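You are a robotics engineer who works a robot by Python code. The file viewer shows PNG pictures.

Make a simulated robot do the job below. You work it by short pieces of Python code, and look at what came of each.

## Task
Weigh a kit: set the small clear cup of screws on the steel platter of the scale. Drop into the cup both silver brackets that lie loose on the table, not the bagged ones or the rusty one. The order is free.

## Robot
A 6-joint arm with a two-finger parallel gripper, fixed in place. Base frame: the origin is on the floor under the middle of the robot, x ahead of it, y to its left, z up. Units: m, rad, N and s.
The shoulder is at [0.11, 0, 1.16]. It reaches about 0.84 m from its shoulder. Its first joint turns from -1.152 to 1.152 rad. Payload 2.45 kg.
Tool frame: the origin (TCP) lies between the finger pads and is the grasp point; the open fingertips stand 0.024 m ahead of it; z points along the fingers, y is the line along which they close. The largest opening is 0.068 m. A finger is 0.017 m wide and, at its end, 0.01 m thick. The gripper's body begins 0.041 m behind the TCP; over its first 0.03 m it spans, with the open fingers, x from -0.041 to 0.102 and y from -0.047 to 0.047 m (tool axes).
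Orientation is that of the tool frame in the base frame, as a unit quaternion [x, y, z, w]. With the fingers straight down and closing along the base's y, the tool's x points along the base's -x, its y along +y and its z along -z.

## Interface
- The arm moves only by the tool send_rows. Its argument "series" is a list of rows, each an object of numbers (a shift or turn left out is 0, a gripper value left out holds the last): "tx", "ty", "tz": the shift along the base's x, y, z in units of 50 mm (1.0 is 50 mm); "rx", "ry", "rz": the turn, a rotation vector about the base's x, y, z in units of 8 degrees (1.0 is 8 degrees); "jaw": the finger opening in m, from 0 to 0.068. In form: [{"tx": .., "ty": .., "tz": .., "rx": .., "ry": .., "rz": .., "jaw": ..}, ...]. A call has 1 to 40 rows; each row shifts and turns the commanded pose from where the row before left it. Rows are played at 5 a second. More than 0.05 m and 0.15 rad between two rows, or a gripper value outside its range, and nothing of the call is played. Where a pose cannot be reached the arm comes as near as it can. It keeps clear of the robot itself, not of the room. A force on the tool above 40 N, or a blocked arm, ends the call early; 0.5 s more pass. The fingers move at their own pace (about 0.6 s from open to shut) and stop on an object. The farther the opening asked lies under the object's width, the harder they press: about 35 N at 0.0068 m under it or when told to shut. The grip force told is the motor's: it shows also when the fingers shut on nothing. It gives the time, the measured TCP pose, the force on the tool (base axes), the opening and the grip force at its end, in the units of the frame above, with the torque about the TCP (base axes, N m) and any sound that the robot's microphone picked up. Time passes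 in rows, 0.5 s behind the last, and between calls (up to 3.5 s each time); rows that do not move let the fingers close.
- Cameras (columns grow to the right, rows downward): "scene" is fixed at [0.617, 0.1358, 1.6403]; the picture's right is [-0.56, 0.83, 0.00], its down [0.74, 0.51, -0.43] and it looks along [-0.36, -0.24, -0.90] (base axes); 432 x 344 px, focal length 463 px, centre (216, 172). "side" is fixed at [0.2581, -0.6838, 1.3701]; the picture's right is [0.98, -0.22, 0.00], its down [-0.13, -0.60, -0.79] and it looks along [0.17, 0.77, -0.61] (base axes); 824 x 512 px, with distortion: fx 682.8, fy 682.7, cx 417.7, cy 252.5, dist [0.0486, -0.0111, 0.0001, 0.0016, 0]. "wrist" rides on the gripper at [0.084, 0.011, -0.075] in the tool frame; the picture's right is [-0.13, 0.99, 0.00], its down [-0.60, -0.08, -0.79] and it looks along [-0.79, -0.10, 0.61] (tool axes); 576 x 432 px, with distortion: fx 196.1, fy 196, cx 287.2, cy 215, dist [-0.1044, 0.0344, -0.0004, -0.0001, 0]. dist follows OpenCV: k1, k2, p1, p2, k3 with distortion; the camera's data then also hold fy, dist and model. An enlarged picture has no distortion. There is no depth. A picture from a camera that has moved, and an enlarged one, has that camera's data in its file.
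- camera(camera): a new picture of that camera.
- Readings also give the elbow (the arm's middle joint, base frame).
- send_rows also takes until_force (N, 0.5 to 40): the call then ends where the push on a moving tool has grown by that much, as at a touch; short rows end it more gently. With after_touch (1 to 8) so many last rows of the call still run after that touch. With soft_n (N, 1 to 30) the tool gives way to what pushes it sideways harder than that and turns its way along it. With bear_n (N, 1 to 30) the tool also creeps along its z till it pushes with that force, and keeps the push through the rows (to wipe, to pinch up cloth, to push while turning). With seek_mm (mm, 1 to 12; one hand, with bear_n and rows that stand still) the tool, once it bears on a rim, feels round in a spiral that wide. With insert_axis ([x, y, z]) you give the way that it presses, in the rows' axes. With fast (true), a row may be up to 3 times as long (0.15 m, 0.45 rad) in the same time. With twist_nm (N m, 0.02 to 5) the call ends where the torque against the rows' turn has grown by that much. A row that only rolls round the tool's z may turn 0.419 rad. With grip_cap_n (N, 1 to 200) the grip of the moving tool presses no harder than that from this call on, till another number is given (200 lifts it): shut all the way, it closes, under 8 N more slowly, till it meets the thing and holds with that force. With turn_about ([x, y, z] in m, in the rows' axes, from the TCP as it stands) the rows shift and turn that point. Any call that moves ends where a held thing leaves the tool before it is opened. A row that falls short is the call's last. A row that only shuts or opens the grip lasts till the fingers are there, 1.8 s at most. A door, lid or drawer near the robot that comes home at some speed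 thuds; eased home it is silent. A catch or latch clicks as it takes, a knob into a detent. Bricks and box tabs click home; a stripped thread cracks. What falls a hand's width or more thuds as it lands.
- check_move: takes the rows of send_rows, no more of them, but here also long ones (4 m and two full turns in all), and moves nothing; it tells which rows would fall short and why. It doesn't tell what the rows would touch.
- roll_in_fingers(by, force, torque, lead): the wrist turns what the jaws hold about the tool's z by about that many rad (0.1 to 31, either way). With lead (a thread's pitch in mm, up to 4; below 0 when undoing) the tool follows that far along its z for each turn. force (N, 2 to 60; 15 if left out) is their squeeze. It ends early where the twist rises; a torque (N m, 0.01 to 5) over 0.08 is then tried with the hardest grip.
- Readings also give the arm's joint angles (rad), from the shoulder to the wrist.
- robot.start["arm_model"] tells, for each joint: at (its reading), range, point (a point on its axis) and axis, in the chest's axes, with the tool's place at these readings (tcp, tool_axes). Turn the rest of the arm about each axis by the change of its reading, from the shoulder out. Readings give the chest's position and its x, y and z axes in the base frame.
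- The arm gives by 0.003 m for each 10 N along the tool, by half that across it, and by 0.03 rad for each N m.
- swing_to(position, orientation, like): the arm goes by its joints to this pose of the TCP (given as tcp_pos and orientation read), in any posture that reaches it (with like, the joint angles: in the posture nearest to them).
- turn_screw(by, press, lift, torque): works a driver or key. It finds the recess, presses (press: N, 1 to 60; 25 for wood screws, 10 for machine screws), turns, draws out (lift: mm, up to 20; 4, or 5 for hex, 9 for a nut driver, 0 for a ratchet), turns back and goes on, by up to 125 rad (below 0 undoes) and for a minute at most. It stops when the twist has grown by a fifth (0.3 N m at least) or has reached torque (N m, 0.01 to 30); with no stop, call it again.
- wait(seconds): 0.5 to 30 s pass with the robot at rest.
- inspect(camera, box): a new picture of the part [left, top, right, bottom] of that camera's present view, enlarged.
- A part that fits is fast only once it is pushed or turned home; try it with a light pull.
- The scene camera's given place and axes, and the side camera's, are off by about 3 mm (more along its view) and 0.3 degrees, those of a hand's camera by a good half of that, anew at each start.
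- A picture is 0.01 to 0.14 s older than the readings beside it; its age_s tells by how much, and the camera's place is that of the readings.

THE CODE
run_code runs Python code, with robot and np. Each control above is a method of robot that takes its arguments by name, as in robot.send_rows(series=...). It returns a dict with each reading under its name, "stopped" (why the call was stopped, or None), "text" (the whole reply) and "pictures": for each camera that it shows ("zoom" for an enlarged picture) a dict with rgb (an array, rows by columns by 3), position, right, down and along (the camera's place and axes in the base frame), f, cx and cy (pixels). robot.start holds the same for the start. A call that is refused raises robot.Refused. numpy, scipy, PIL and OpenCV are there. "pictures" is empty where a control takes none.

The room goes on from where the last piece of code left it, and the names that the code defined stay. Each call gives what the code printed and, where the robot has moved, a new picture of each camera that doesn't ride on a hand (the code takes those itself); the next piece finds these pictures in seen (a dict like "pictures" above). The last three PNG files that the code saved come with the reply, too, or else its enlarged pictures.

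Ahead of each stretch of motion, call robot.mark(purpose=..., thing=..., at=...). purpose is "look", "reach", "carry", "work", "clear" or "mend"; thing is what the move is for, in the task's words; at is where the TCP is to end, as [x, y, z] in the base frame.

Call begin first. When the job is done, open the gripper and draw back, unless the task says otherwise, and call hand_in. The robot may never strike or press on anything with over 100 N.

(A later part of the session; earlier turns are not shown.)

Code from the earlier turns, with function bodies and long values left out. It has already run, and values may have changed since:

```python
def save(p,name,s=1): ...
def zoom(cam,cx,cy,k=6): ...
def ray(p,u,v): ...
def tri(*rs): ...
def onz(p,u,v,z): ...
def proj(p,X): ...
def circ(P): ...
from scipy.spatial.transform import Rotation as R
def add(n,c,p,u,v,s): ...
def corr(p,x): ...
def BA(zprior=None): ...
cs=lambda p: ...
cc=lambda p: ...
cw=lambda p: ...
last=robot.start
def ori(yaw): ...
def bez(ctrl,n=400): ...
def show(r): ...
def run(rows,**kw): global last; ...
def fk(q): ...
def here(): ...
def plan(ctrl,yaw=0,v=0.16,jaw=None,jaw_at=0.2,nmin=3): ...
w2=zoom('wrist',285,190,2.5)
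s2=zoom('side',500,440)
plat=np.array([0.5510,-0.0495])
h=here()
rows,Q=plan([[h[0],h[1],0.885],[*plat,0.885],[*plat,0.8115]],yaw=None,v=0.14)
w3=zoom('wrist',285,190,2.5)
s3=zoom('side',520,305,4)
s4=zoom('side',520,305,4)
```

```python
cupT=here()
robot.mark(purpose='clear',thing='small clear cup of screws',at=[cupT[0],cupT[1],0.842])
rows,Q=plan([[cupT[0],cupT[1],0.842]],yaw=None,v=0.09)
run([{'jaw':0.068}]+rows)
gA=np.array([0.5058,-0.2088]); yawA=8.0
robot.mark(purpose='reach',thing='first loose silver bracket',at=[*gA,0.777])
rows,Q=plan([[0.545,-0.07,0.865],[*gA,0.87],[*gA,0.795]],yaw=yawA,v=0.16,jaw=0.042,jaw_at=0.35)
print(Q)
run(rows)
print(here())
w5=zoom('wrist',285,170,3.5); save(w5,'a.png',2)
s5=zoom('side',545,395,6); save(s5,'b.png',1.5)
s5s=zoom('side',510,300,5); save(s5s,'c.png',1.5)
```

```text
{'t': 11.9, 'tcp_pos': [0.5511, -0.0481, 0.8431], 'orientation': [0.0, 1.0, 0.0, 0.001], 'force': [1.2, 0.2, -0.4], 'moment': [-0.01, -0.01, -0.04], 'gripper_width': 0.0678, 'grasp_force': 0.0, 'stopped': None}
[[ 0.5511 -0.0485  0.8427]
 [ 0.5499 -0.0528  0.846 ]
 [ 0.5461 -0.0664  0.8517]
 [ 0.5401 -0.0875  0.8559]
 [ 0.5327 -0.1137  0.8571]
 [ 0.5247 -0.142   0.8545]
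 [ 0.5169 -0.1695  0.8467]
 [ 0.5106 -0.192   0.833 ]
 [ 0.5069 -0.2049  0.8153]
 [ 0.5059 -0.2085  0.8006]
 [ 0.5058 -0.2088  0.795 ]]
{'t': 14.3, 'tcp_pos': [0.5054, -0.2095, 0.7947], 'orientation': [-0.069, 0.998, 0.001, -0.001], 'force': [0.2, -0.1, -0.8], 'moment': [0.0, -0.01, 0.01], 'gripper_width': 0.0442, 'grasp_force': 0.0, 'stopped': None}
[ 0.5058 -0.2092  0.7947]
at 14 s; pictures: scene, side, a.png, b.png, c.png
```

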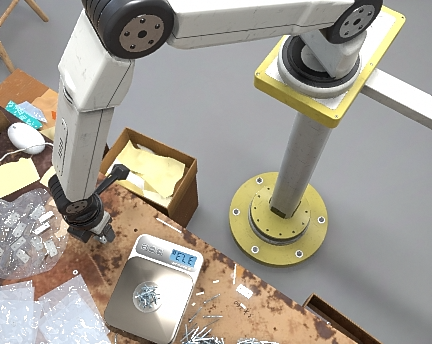

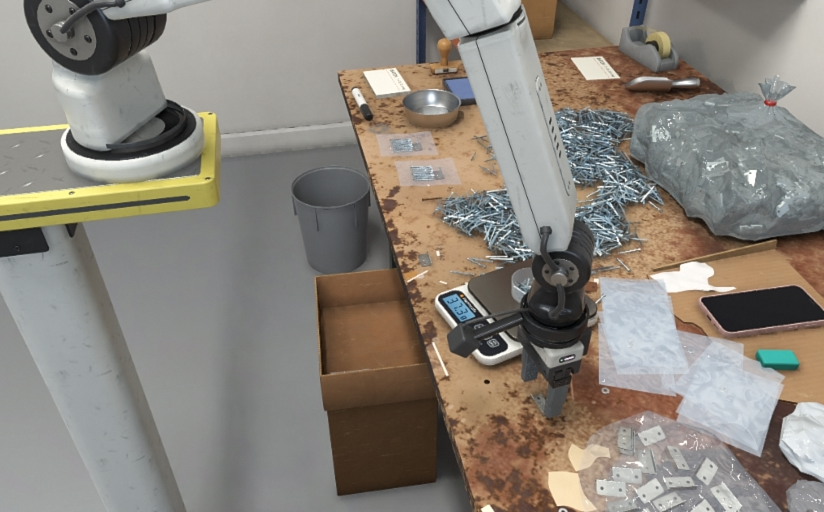

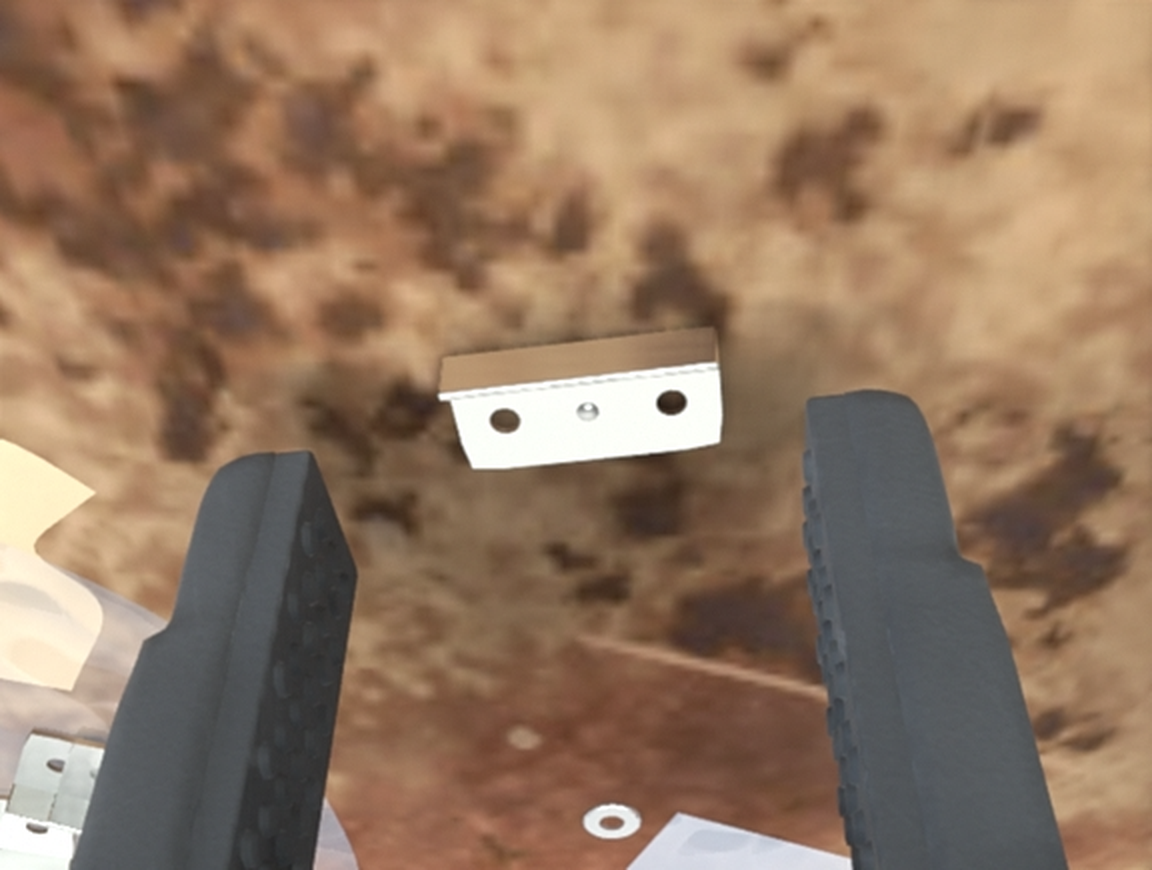

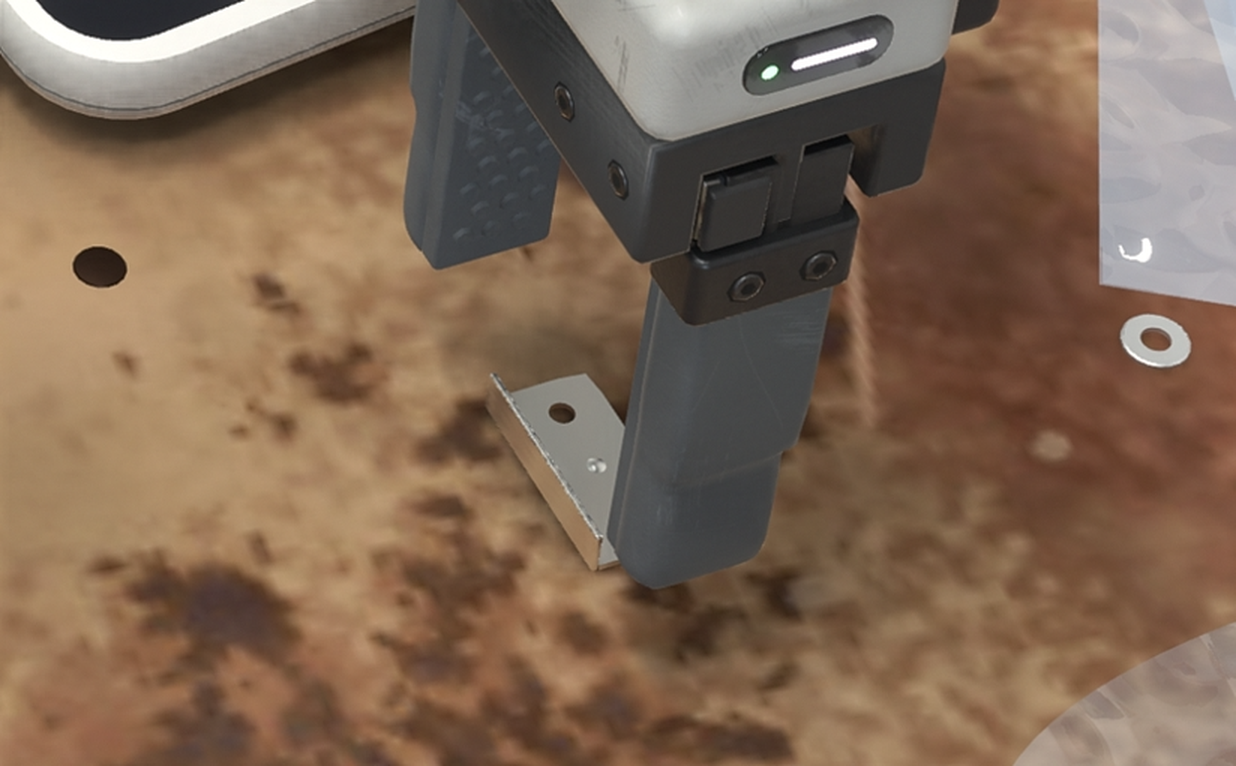

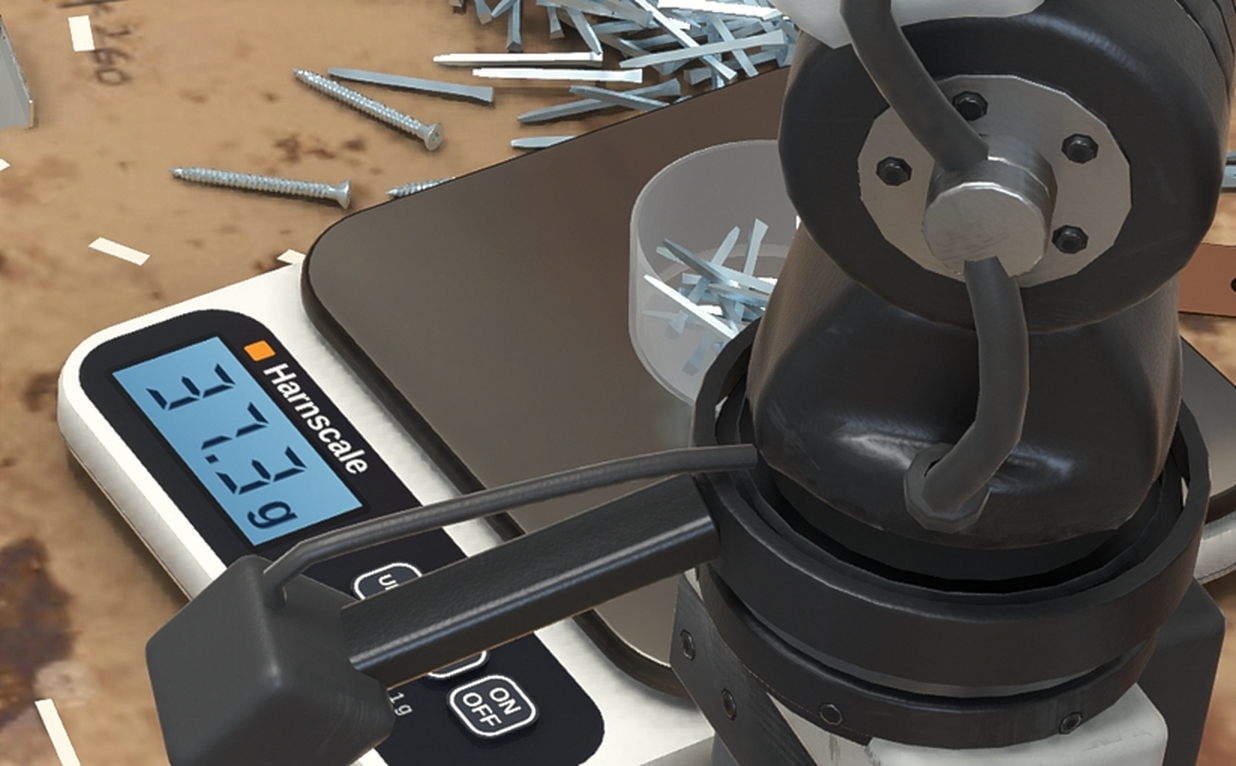

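```python
T2=lambda a,b:tri(ray(cw(w5),a[0]/2,a[1]/2),ray(cs(s5),b[0]/1.5,b[1]/1.5))
print('TCP',here())
tip,e=T2((807,398),(437,269)); print('tip +y, -x corner',tip,e)
print('other corner',onz(cs(s5),549/1.5,237/1.5,tip[2]))
print('tip -y',onz(cw(w5),310/2,451/2,tip[2]),onz(cw(w5),357/2,572/2,tip[2]))
print('hole1',T2((671,402),(561,412)))
print('mid',T2((587,410),(596,465)))
t1,e=T2((718,366),(493,374));print('top1',t1,e,'top2',onz(cw(w5),440/2,397/2,t1[2]))
print('c1',T2((721,442),(585,374)))
cS2=zoom('scene',148,297,6); save(cS2,'a.png',3)
```

```text
TCP [ 0.5058 -0.2092  0.7947]
tip +y, -x corner [ 0.4949 -0.1881  0.7709] [0.00022811946640978735, 0.000228119466410038]
other corner [ 0.5108 -0.1862  0.7709]
tip -y [ 0.5016 -0.2348  0.7709] [ 0.5177 -0.2325  0.7709]
hole1 (array([ 0.5099, -0.1991,  0.752 ]), [0.0002525468728268015, 0.0002525468728268522])
mid (array([ 0.5112, -0.2083,  0.7518]), [0.00019314475973940693, 0.00019314475973969994])
top1 [ 0.5016 -0.1949  0.7568] [0.00031535240239575005, 0.0003153524023958533] top2 [ 0.506  -0.2237  0.7568]
c1 (array([ 0.5156, -0.1932,  0.7516]), [0.00042622298456224204, 0.0004262229845623162])
at 14 s; pictures: a.png
```

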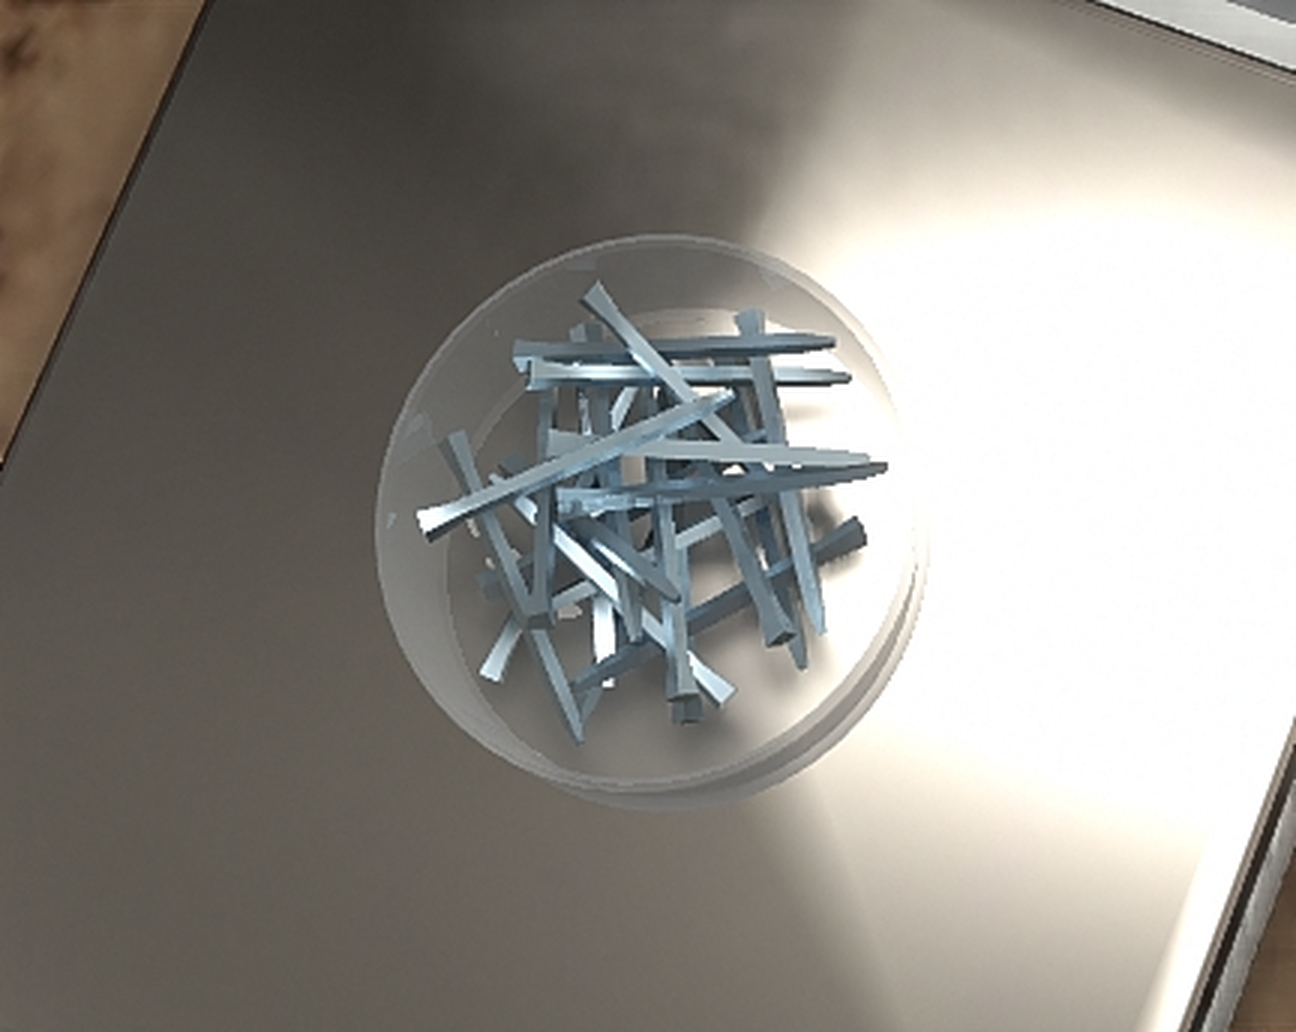

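```python
h=here()
rows,Q=plan([h+[0.0015,0.0016,-0.008],h+[0.0015,0.0016,-0.0188]],yaw=None,v=0.04)
run(rows+[{'jaw':0.0}],grip_cap_n=12)
print(here())
w6=zoom('wrist',285,170,4.5); save(w6,'a.png',2)
s6=zoom('side',545,395,6); save(s6,'b.png',1.5)
rim2=[(660,234),(375,520),(620,791),(916,530),(460,320),(840,305),(450,715),(810,725)]
for z in (0.802,0.804): print(circ([onz(cc(cS2),u/3,v/3,z) for u,v in rim2]))
```

```text
{'t': 16.6, 'tcp_pos': [0.5069, -0.2074, 0.7756], 'orientation': [-0.069, 0.998, 0.0, -0.001], 'force': [0.5, 0.8, -1.1], 'moment': [-0.03, 0.0, -0.02], 'gripper_width': 0.0284, 'grasp_force': 10.0, 'stopped': None}
[ 0.5069 -0.2076  0.7757]
(array([ 0.5517, -0.0508]), np.float64(0.026870389351203082), np.float64(0.00012457351203157675))
(array([ 0.5518, -0.0504]), np.float64(0.026806075445955393), np.float64(0.00012427534705357557))
at 17 s; pictures: scene, side, a.png, b.png
```

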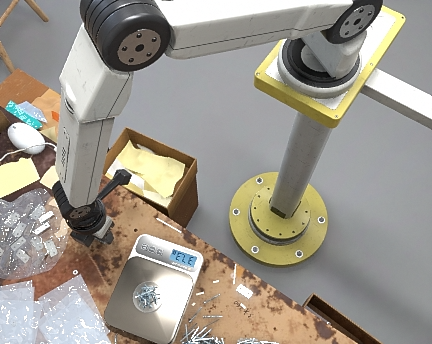

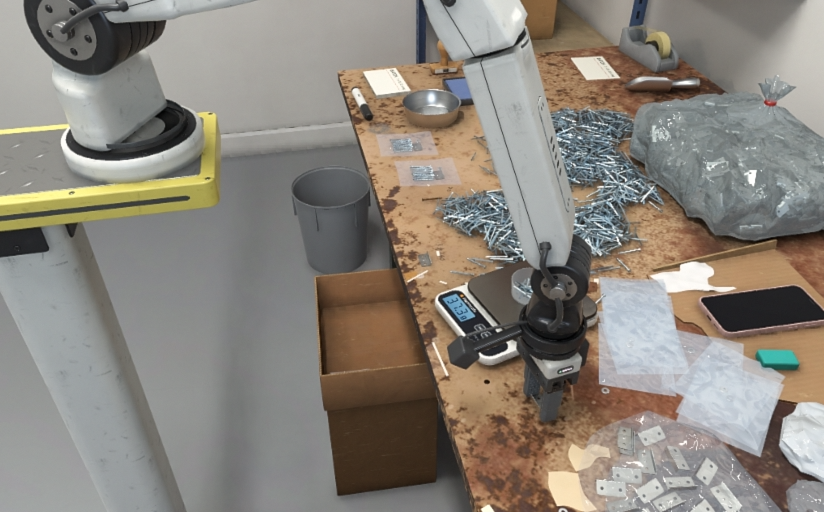

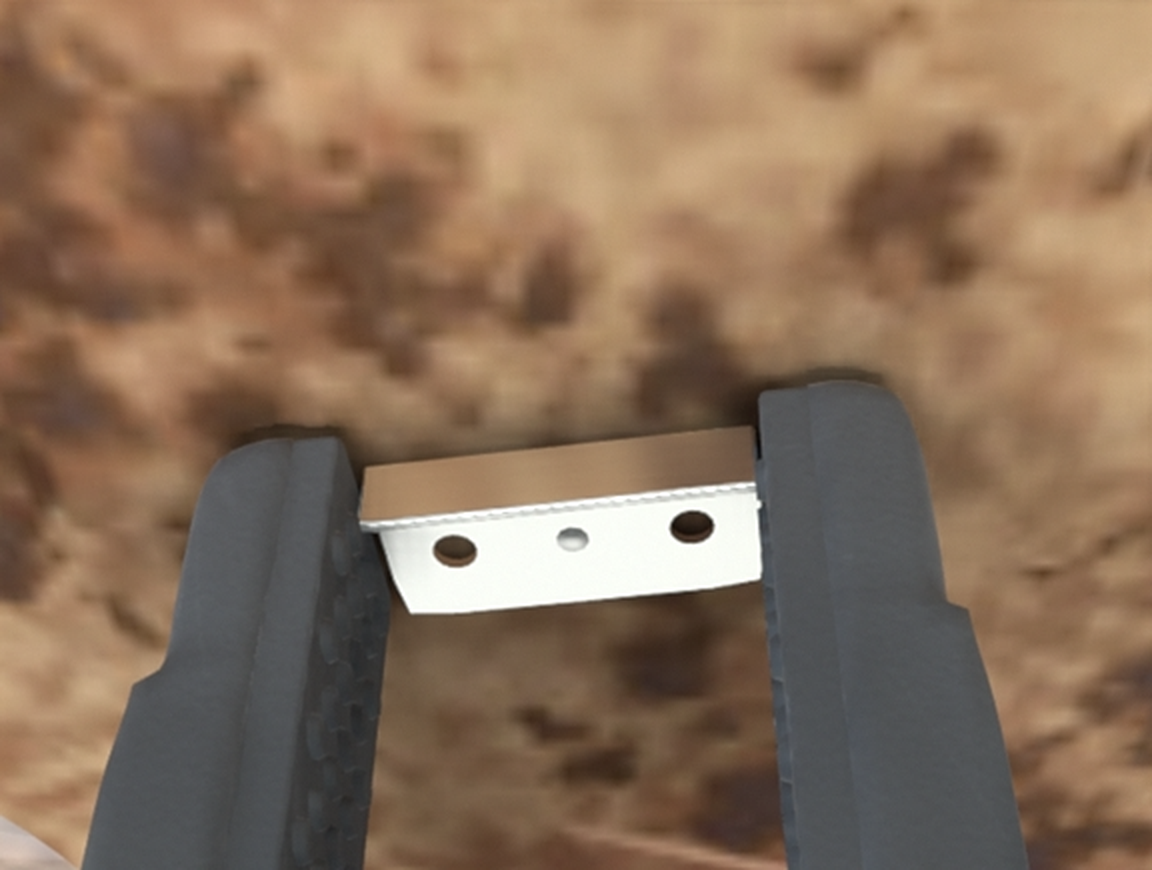

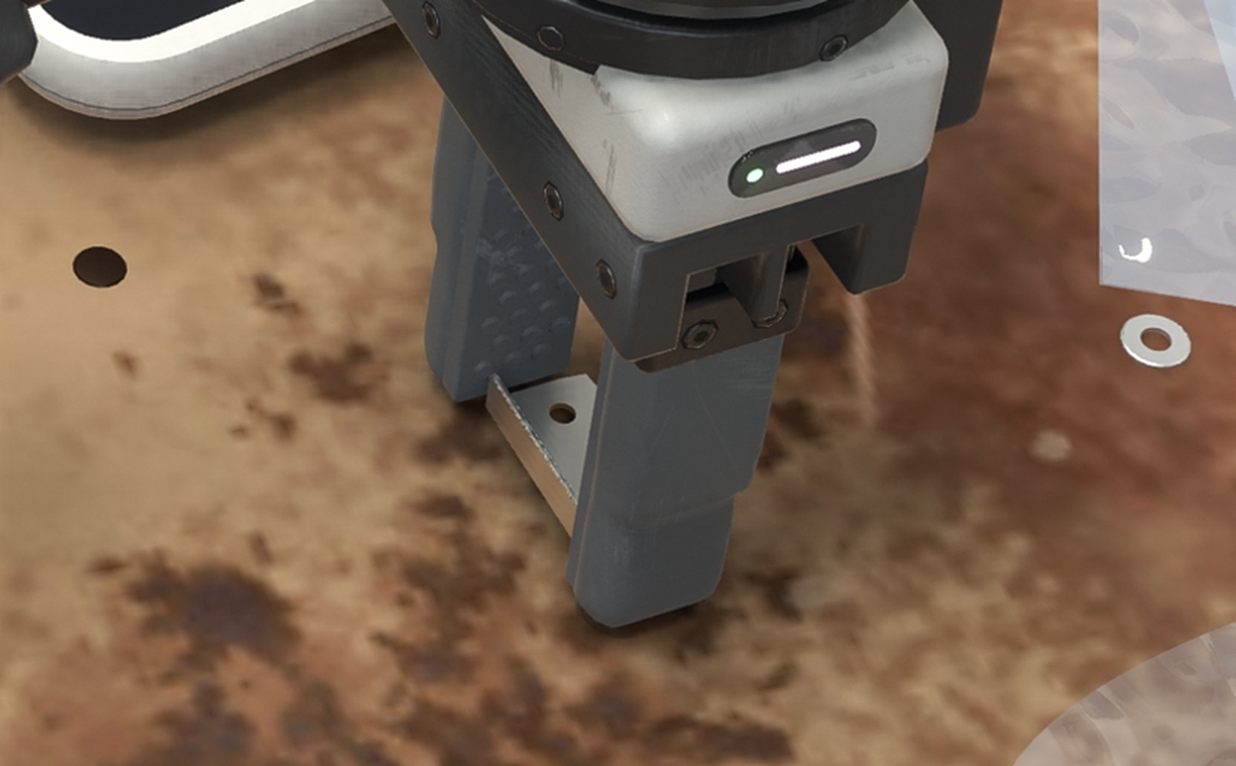

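```python
dA=np.array([0.555,-0.049,0.832])
robot.mark(purpose='carry',thing='first loose silver bracket',at=list(dA))
h=here()
rows,Q=plan([[h[0],h[1],0.875],[dA[0],dA[1],0.89],dA],yaw=0,v=0.15)
print(Q)
run(rows)
print(here())
w7=zoom('wrist',285,170,3.5); save(w7,'a.png',2)
s7=zoom('side',525,285,6); save(s7,'b.png',1.5)
```

```text
[[ 0.5069 -0.2076  0.7757]
 [ 0.5069 -0.2075  0.7802]
 [ 0.5074 -0.206   0.7926]
 [ 0.5092 -0.2001  0.8105]
 [ 0.5131 -0.1872  0.8299]
 [ 0.5191 -0.1672  0.8468]
 [ 0.5267 -0.1425  0.8588]
 [ 0.5347 -0.1159  0.865 ]
 [ 0.5425 -0.0901  0.8652]
 [ 0.5492 -0.0682  0.8593]
 [ 0.5535 -0.054   0.848 ]
 [ 0.5549 -0.0493  0.8365]
 [ 0.555  -0.049   0.832 ]]
{'t': 19.4, 'tcp_pos': [0.5551, -0.0487, 0.8323], 'orientation': [-0.002, 1.0, 0.0, 0.001], 'force': [0.6, 0.8, 0.8], 'moment': [-0.03, 0.0, -0.02], 'gripper_width': 0.0284, 'grasp_force': 10.4, 'stopped': None}
[ 0.5552 -0.049   0.8321]
at 19 s; pictures: scene, side, a.png, b.png
```

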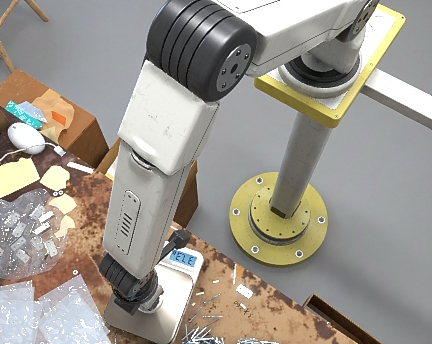

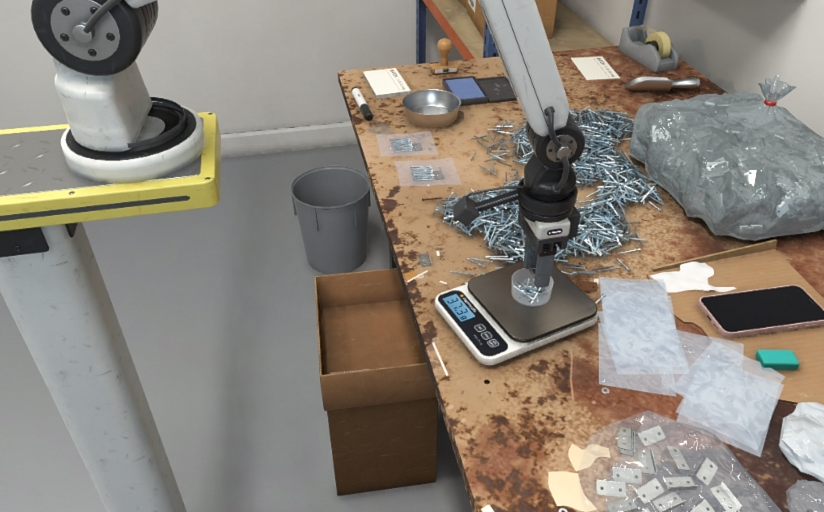

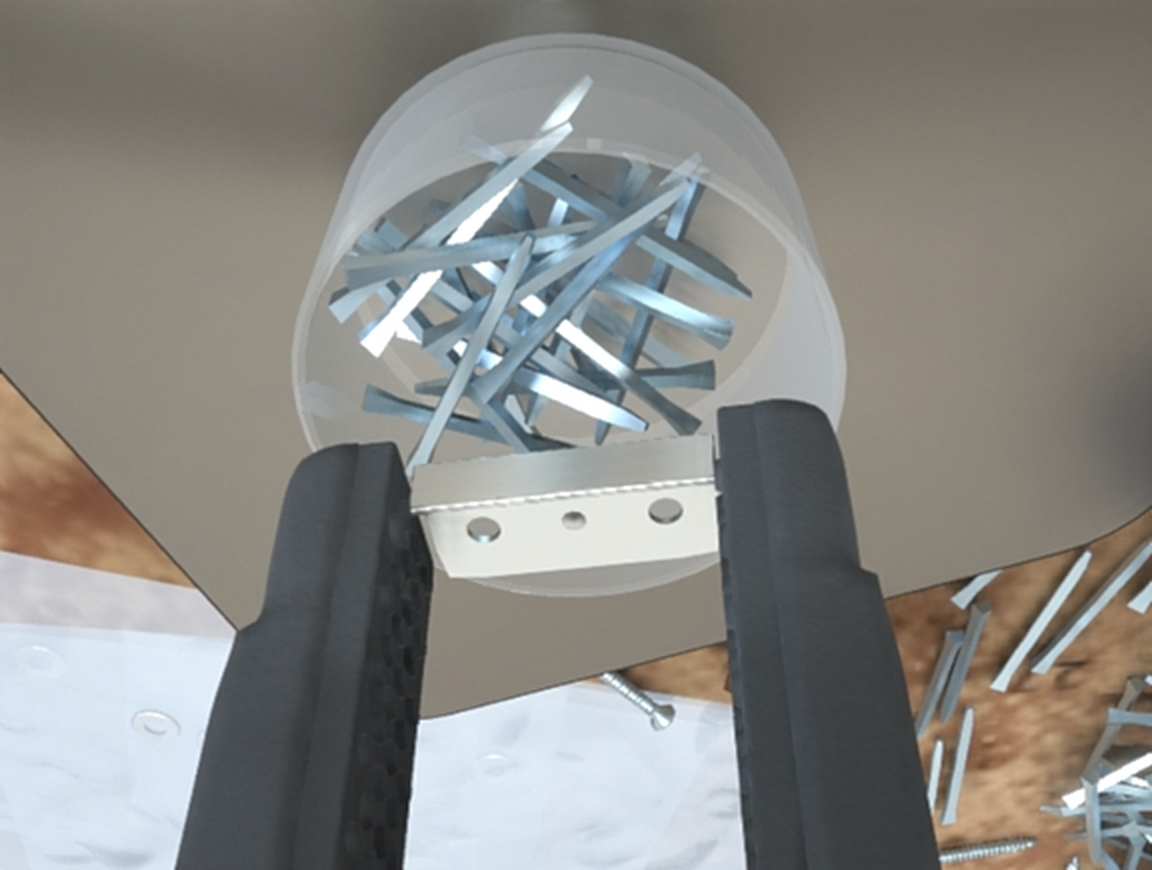

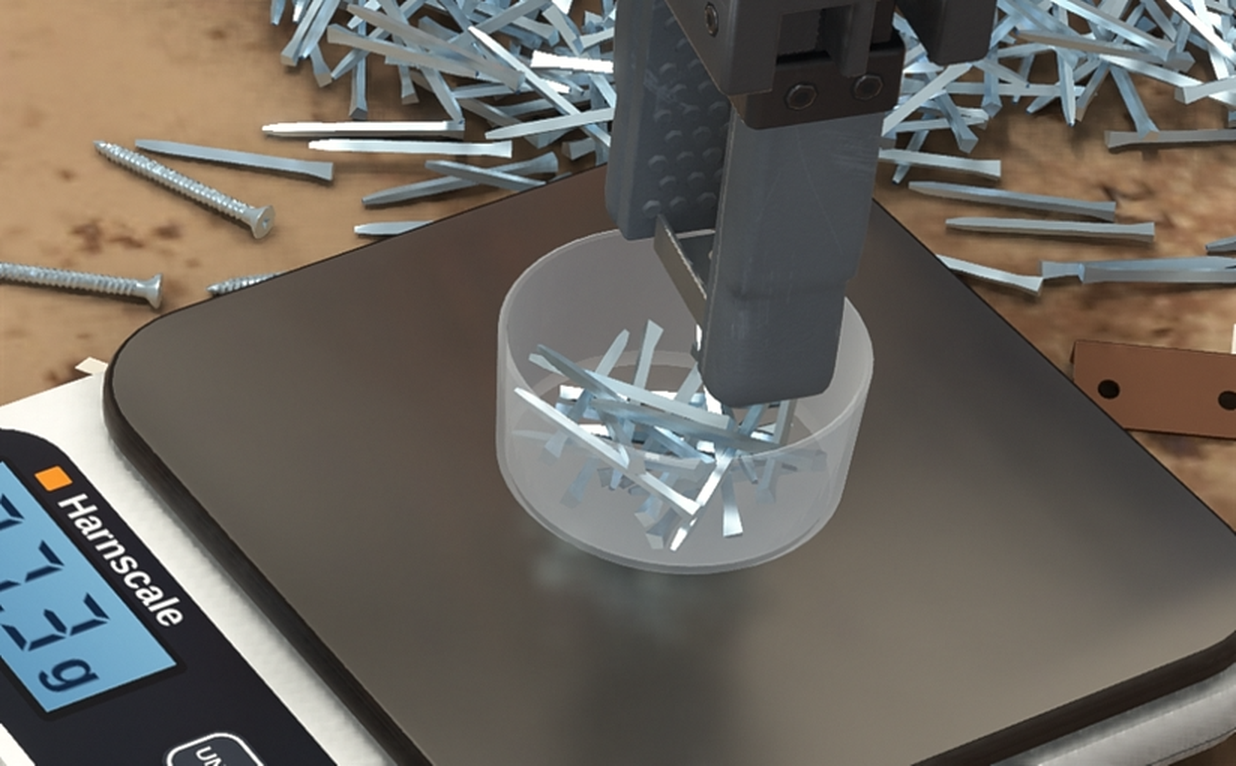

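```python
robot.mark(purpose='clear',thing='first loose silver bracket',at=list(dA))
run([{'jaw':0.043}])
w8=zoom('wrist',285,170,3.5); save(w8,'a.png',1.6)
s8=zoom('side',505,295,5); save(s8,'b.png',1.5)
```

```text
{'t': 20.0, 'tcp_pos': [0.5552, -0.0486, 0.8323], 'orientation': [-0.002, 1.0, 0.0, 0.001], 'force': [0.2, -0.1, 0.1], 'moment': [-0.01, 0.0, 0.04], 'gripper_width': 0.0433, 'grasp_force': 0.1, 'stopped': None}
at 21 s; pictures: scene, side, a.png, b.png
```

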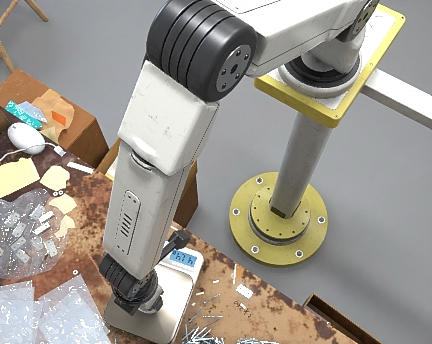

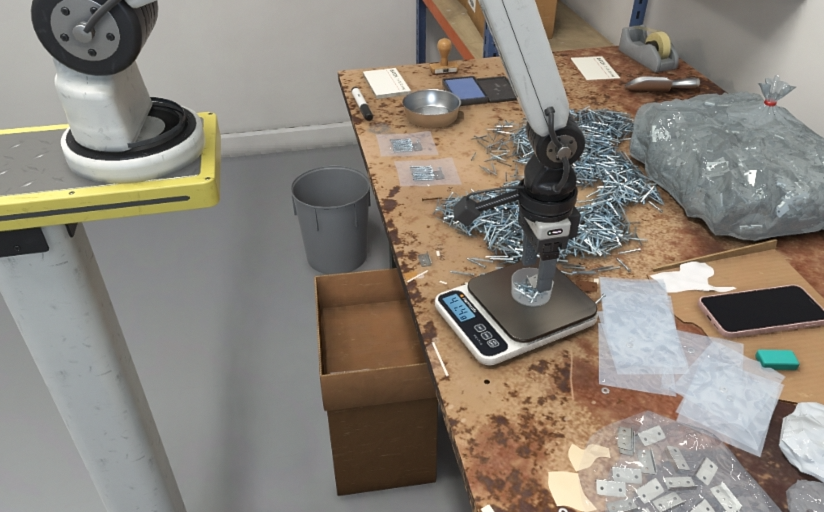

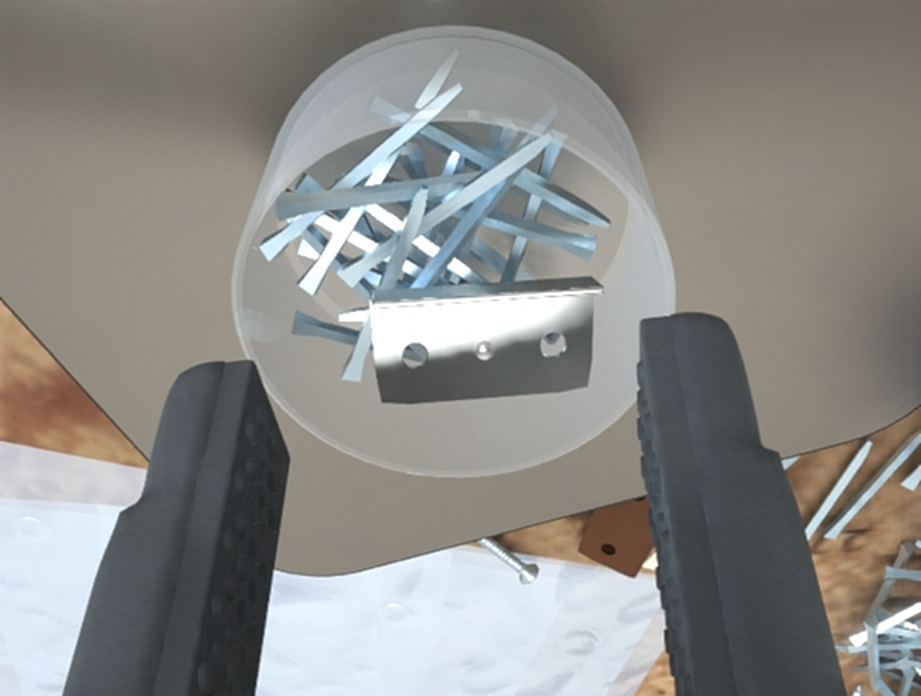

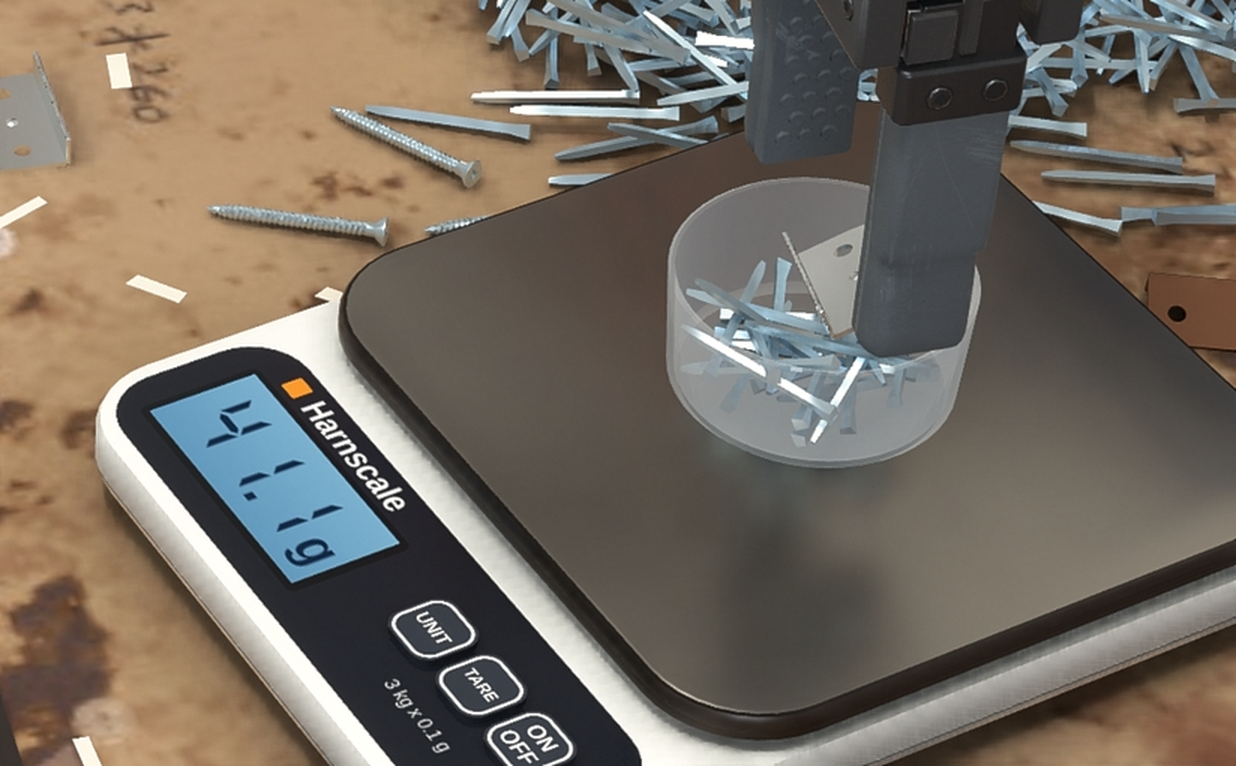

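```python
gB=np.array([0.441,0.0852])
robot.mark(purpose='reach',thing='second loose silver bracket',at=[*gB,0.776])
h=here()
rows,Q=plan([[h[0]-0.004,h[1]+0.005,0.868],[*gB,0.865],[*gB,0.795]],yaw=0,v=0.16)
print(Q)
run(rows)
print(here())
w9=zoom('wrist',285,170,3.5); save(w9,'a.png',2)
s9=zoom('side',430,255,6); save(s9,'b.png',1.5)
c9=zoom('scene',160,285,4); save(c9,'c.png',2.5)
```

```text
[[ 0.5553 -0.0489  0.8321]
 [ 0.5538 -0.0471  0.8374]
 [ 0.5455 -0.0373  0.8466]
 [ 0.5307 -0.0199  0.8527]
 [ 0.5121  0.0019  0.8547]
 [ 0.4919  0.0256  0.8523]
 [ 0.4722  0.0486  0.8451]
 [ 0.4555  0.0682  0.8326]
 [ 0.4448  0.0808  0.8159]
 [ 0.4413  0.0849  0.8009]
 [ 0.441   0.0852  0.795 ]]
{'t': 23.1, 'tcp_pos': [0.4403, 0.0862, 0.795], 'orientation': [0.002, 1.0, -0.001, 0.001], 'force': [0.0, 0.0, 0.1], 'moment': [-0.02, 0.01, 0.01], 'gripper_width': 0.0433, 'grasp_force': 0.1, 'stopped': None}
[0.4403 0.086  0.795 ]
at 24 s; pictures: scene, side, a.png, b.png, c.png
```

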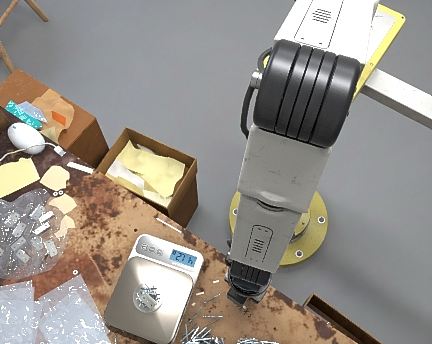

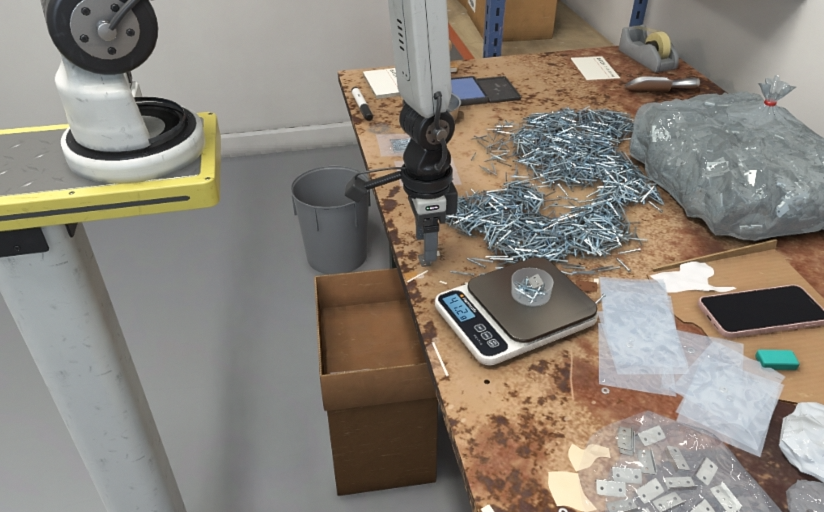

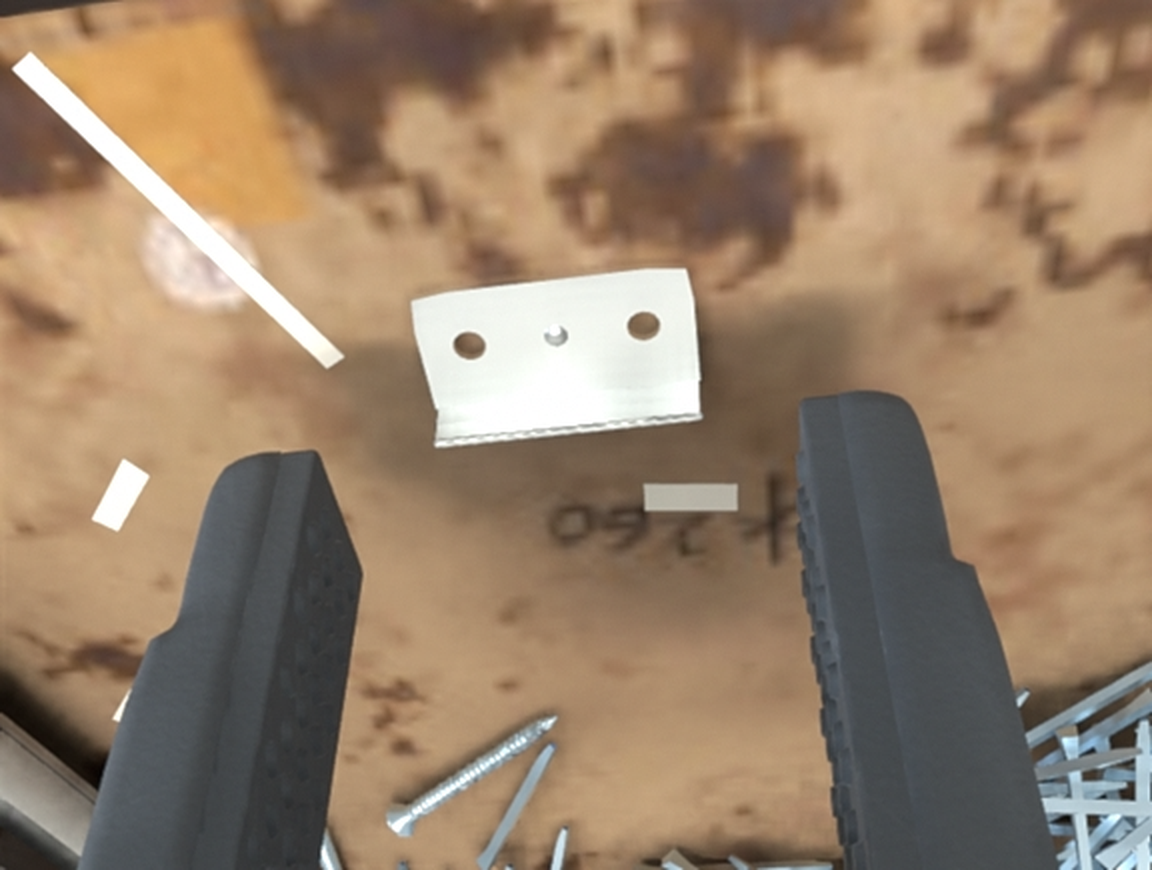

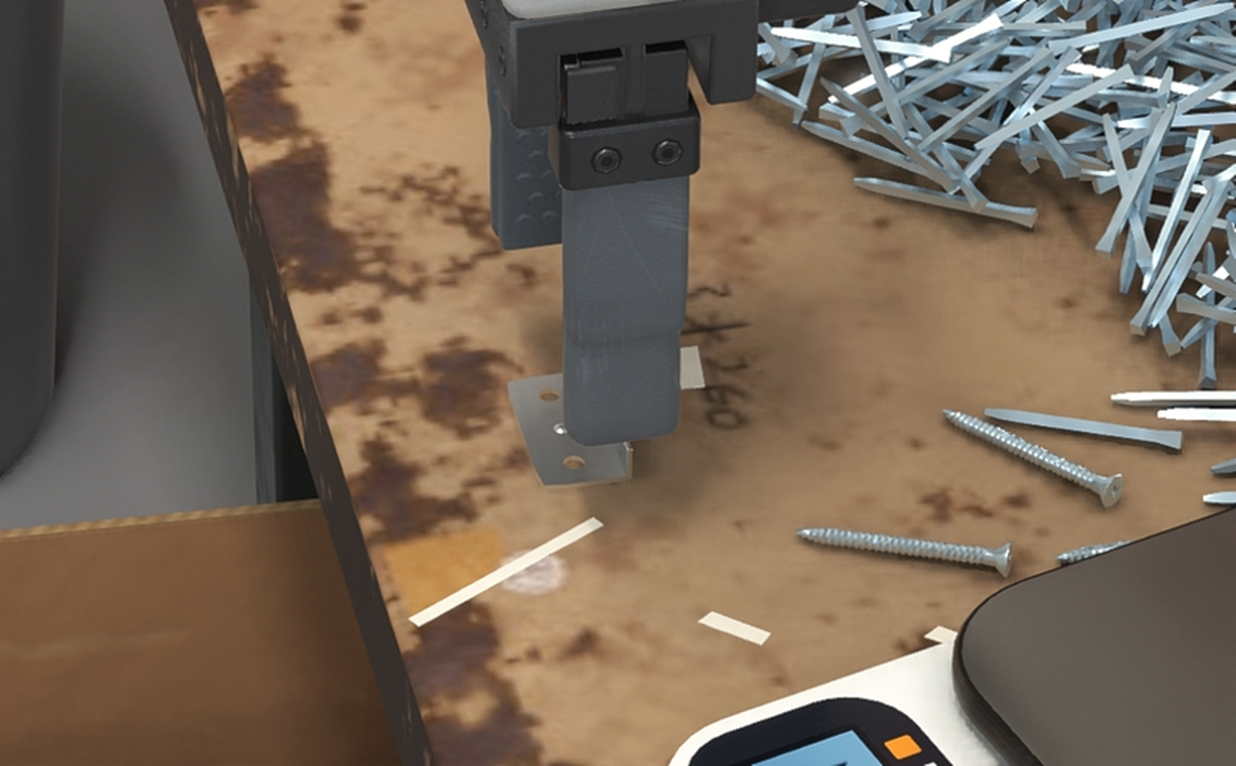

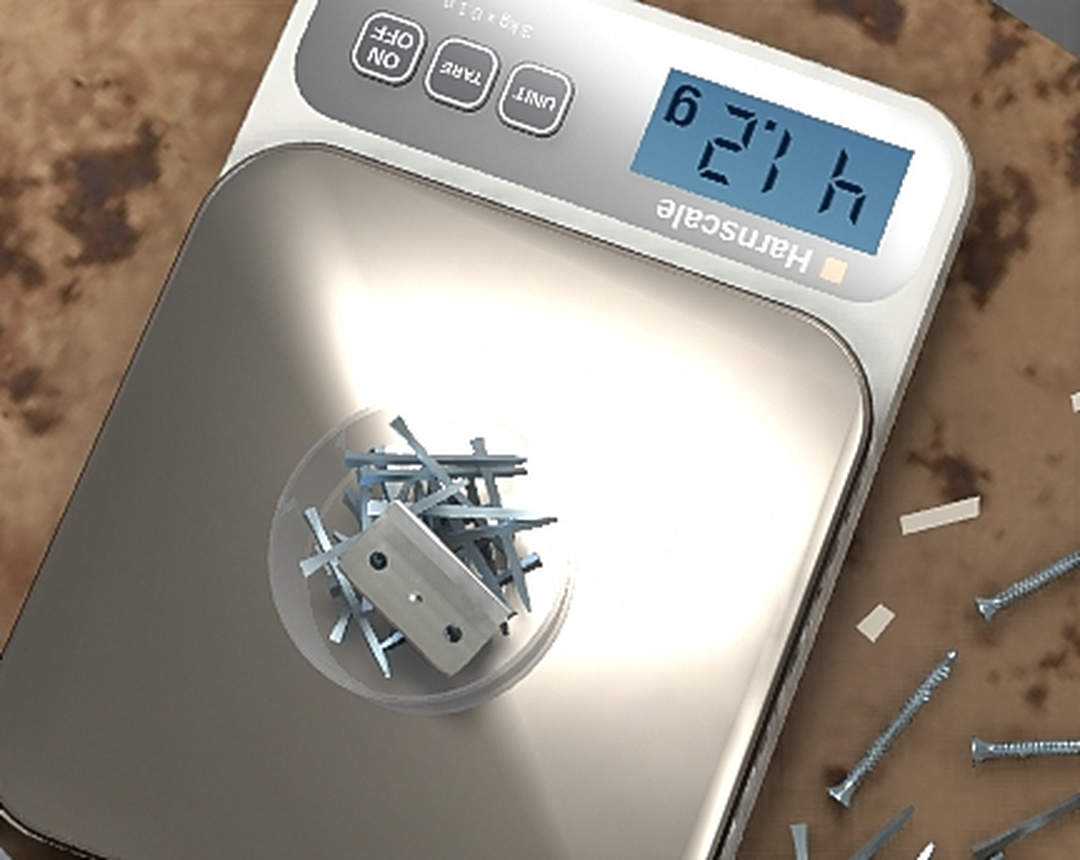

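```python
T2=lambda a,b:tri(ray(cw(w9),a[0]/2,a[1]/2),ray(cs(s9),b[0]/1.5,b[1]/1.5))
print('TCP',here())
tip,e=T2((801,398),(503,250)); print('tip +y, -x corner',tip,e)
print('tip -y',onz(cw(w9),316/2,450/2,tip[2]),onz(cw(w9),363/2,572/2,tip[2]))
print('hole1',T2((643,325),(548,395)))
print('hole2',T2((469,345),(573,462)))
print('mid',T2((555,335),(560,429)))
t1,e=T2((435,445),(630,448));print('top2',t1,e,'top1',onz(cw(w9),702/2,417/2,t1[2]))
# first bracket in the cup
T3=lambda a,b:tri(ray(cw(w8),a[0]/1.6,a[1]/1.6),ray(cc(c9),b[0]/2.5,b[1]/2.5))
print(T3((415,355),(378,560)),T3((553,345),(453,633)),T3((603,289),(517,613)),T3((371,301),(398,500)),T3((381,403),(335,558)),T3((588,386),(450,676)),sep='\n')
print('screws',T3((278,207),(395,420)),T3((556,132),(540,518)),T3((461,86),(526,461)),sep='\n')
s10=zoom('side',530,288,6); save(s10,'b.png',1.5)
```

```text
TCP [0.4403 0.086  0.795 ]
tip +y, -x corner [0.4328 0.107  0.7725] [0.00022070163910595727, 0.0002207016391059859]
tip -y [0.433  0.0618 0.7725] [0.4492 0.0618 0.7725]
hole1 (array([0.4373, 0.0927, 0.7523]), [0.00023300163752919587, 0.0002330016375291713])
hole2 (array([0.4373, 0.0743, 0.7524]), [0.00019987906824391145, 0.00019987906824402718])
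mid (array([0.4372, 0.0834, 0.7523]), [0.00027178728704622837, 0.0002717872870460021])
top2 [0.4455 0.0692 0.7578] [0.0001556753864540015, 0.00015567538645407615] top1 [0.4458 0.098  0.7578]
(array([ 0.5575, -0.0564,  0.7978]), [7.526181340747484e-05, 7.52618134075131e-05])
(array([ 0.5599, -0.0381,  0.7955]), [0.0001819964227944029, 0.00018199642279436375])
(array([ 0.5509, -0.031 ,  0.7965]), [0.0005422632795809877, 0.0005422632795809665])
(array([ 0.5473, -0.0598,  0.7993]), [0.0003215857157444158, 0.0003215857157443666])
(array([ 0.5617, -0.0617,  0.8017]), [0.00014393202057845985, 0.00014393202057841722])
(array([ 0.5662, -0.0338,  0.7971]), [0.00024102397306805372, 0.00024102397306801444])
screws
(array([ 0.536 , -0.0695,  0.795 ]), [0.00022381792290537657, 0.00022381792290538988])
(array([ 0.5342, -0.0372,  0.7898]), [0.0013378312211436948, 0.0013378312211437232])
(array([ 0.5277, -0.0467,  0.7886]), [0.0003724425140060333, 0.00037244251400601934])
at 24 s; pictures: b.png
```

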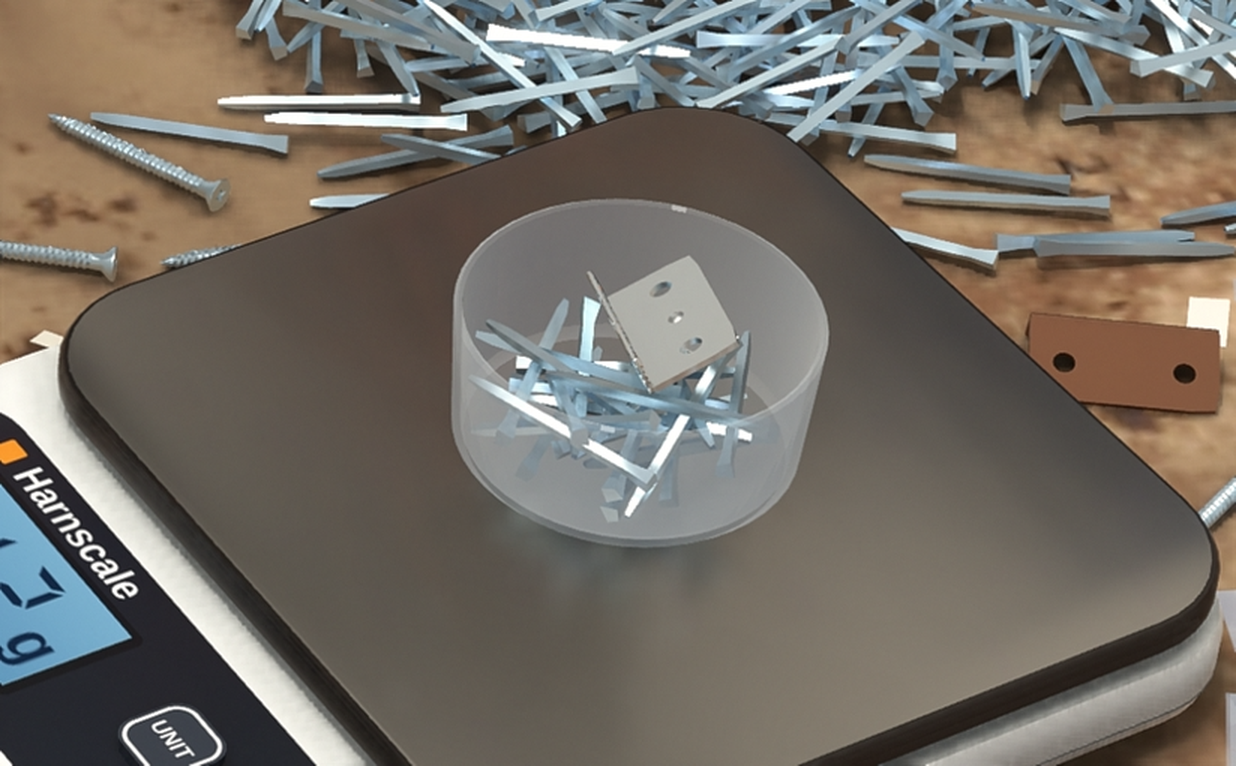

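```python
h=here()
rows,Q=plan([h+[0.0005,-0.0009,-0.008],h+[0.0005,-0.0009,-0.0194]],yaw=None,v=0.04)
run(rows+[{'jaw':0.0}],grip_cap_n=12)
print(here())
w11=zoom('wrist',285,170,4.5); save(w11,'a.png',1.6)
```

```text
{'t': 26.0, 'tcp_pos': [0.4408, 0.0847, 0.7762], 'orientation': [0.002, 1.0, -0.001, 0.001], 'force': [0.3, 0.4, 0.1], 'moment': [0.0, 0.01, 0.0], 'gripper_width': 0.0283, 'grasp_force': 9.5, 'stopped': None}
[0.441  0.0845 0.776 ]
at 26 s; pictures: scene, side, a.png
```

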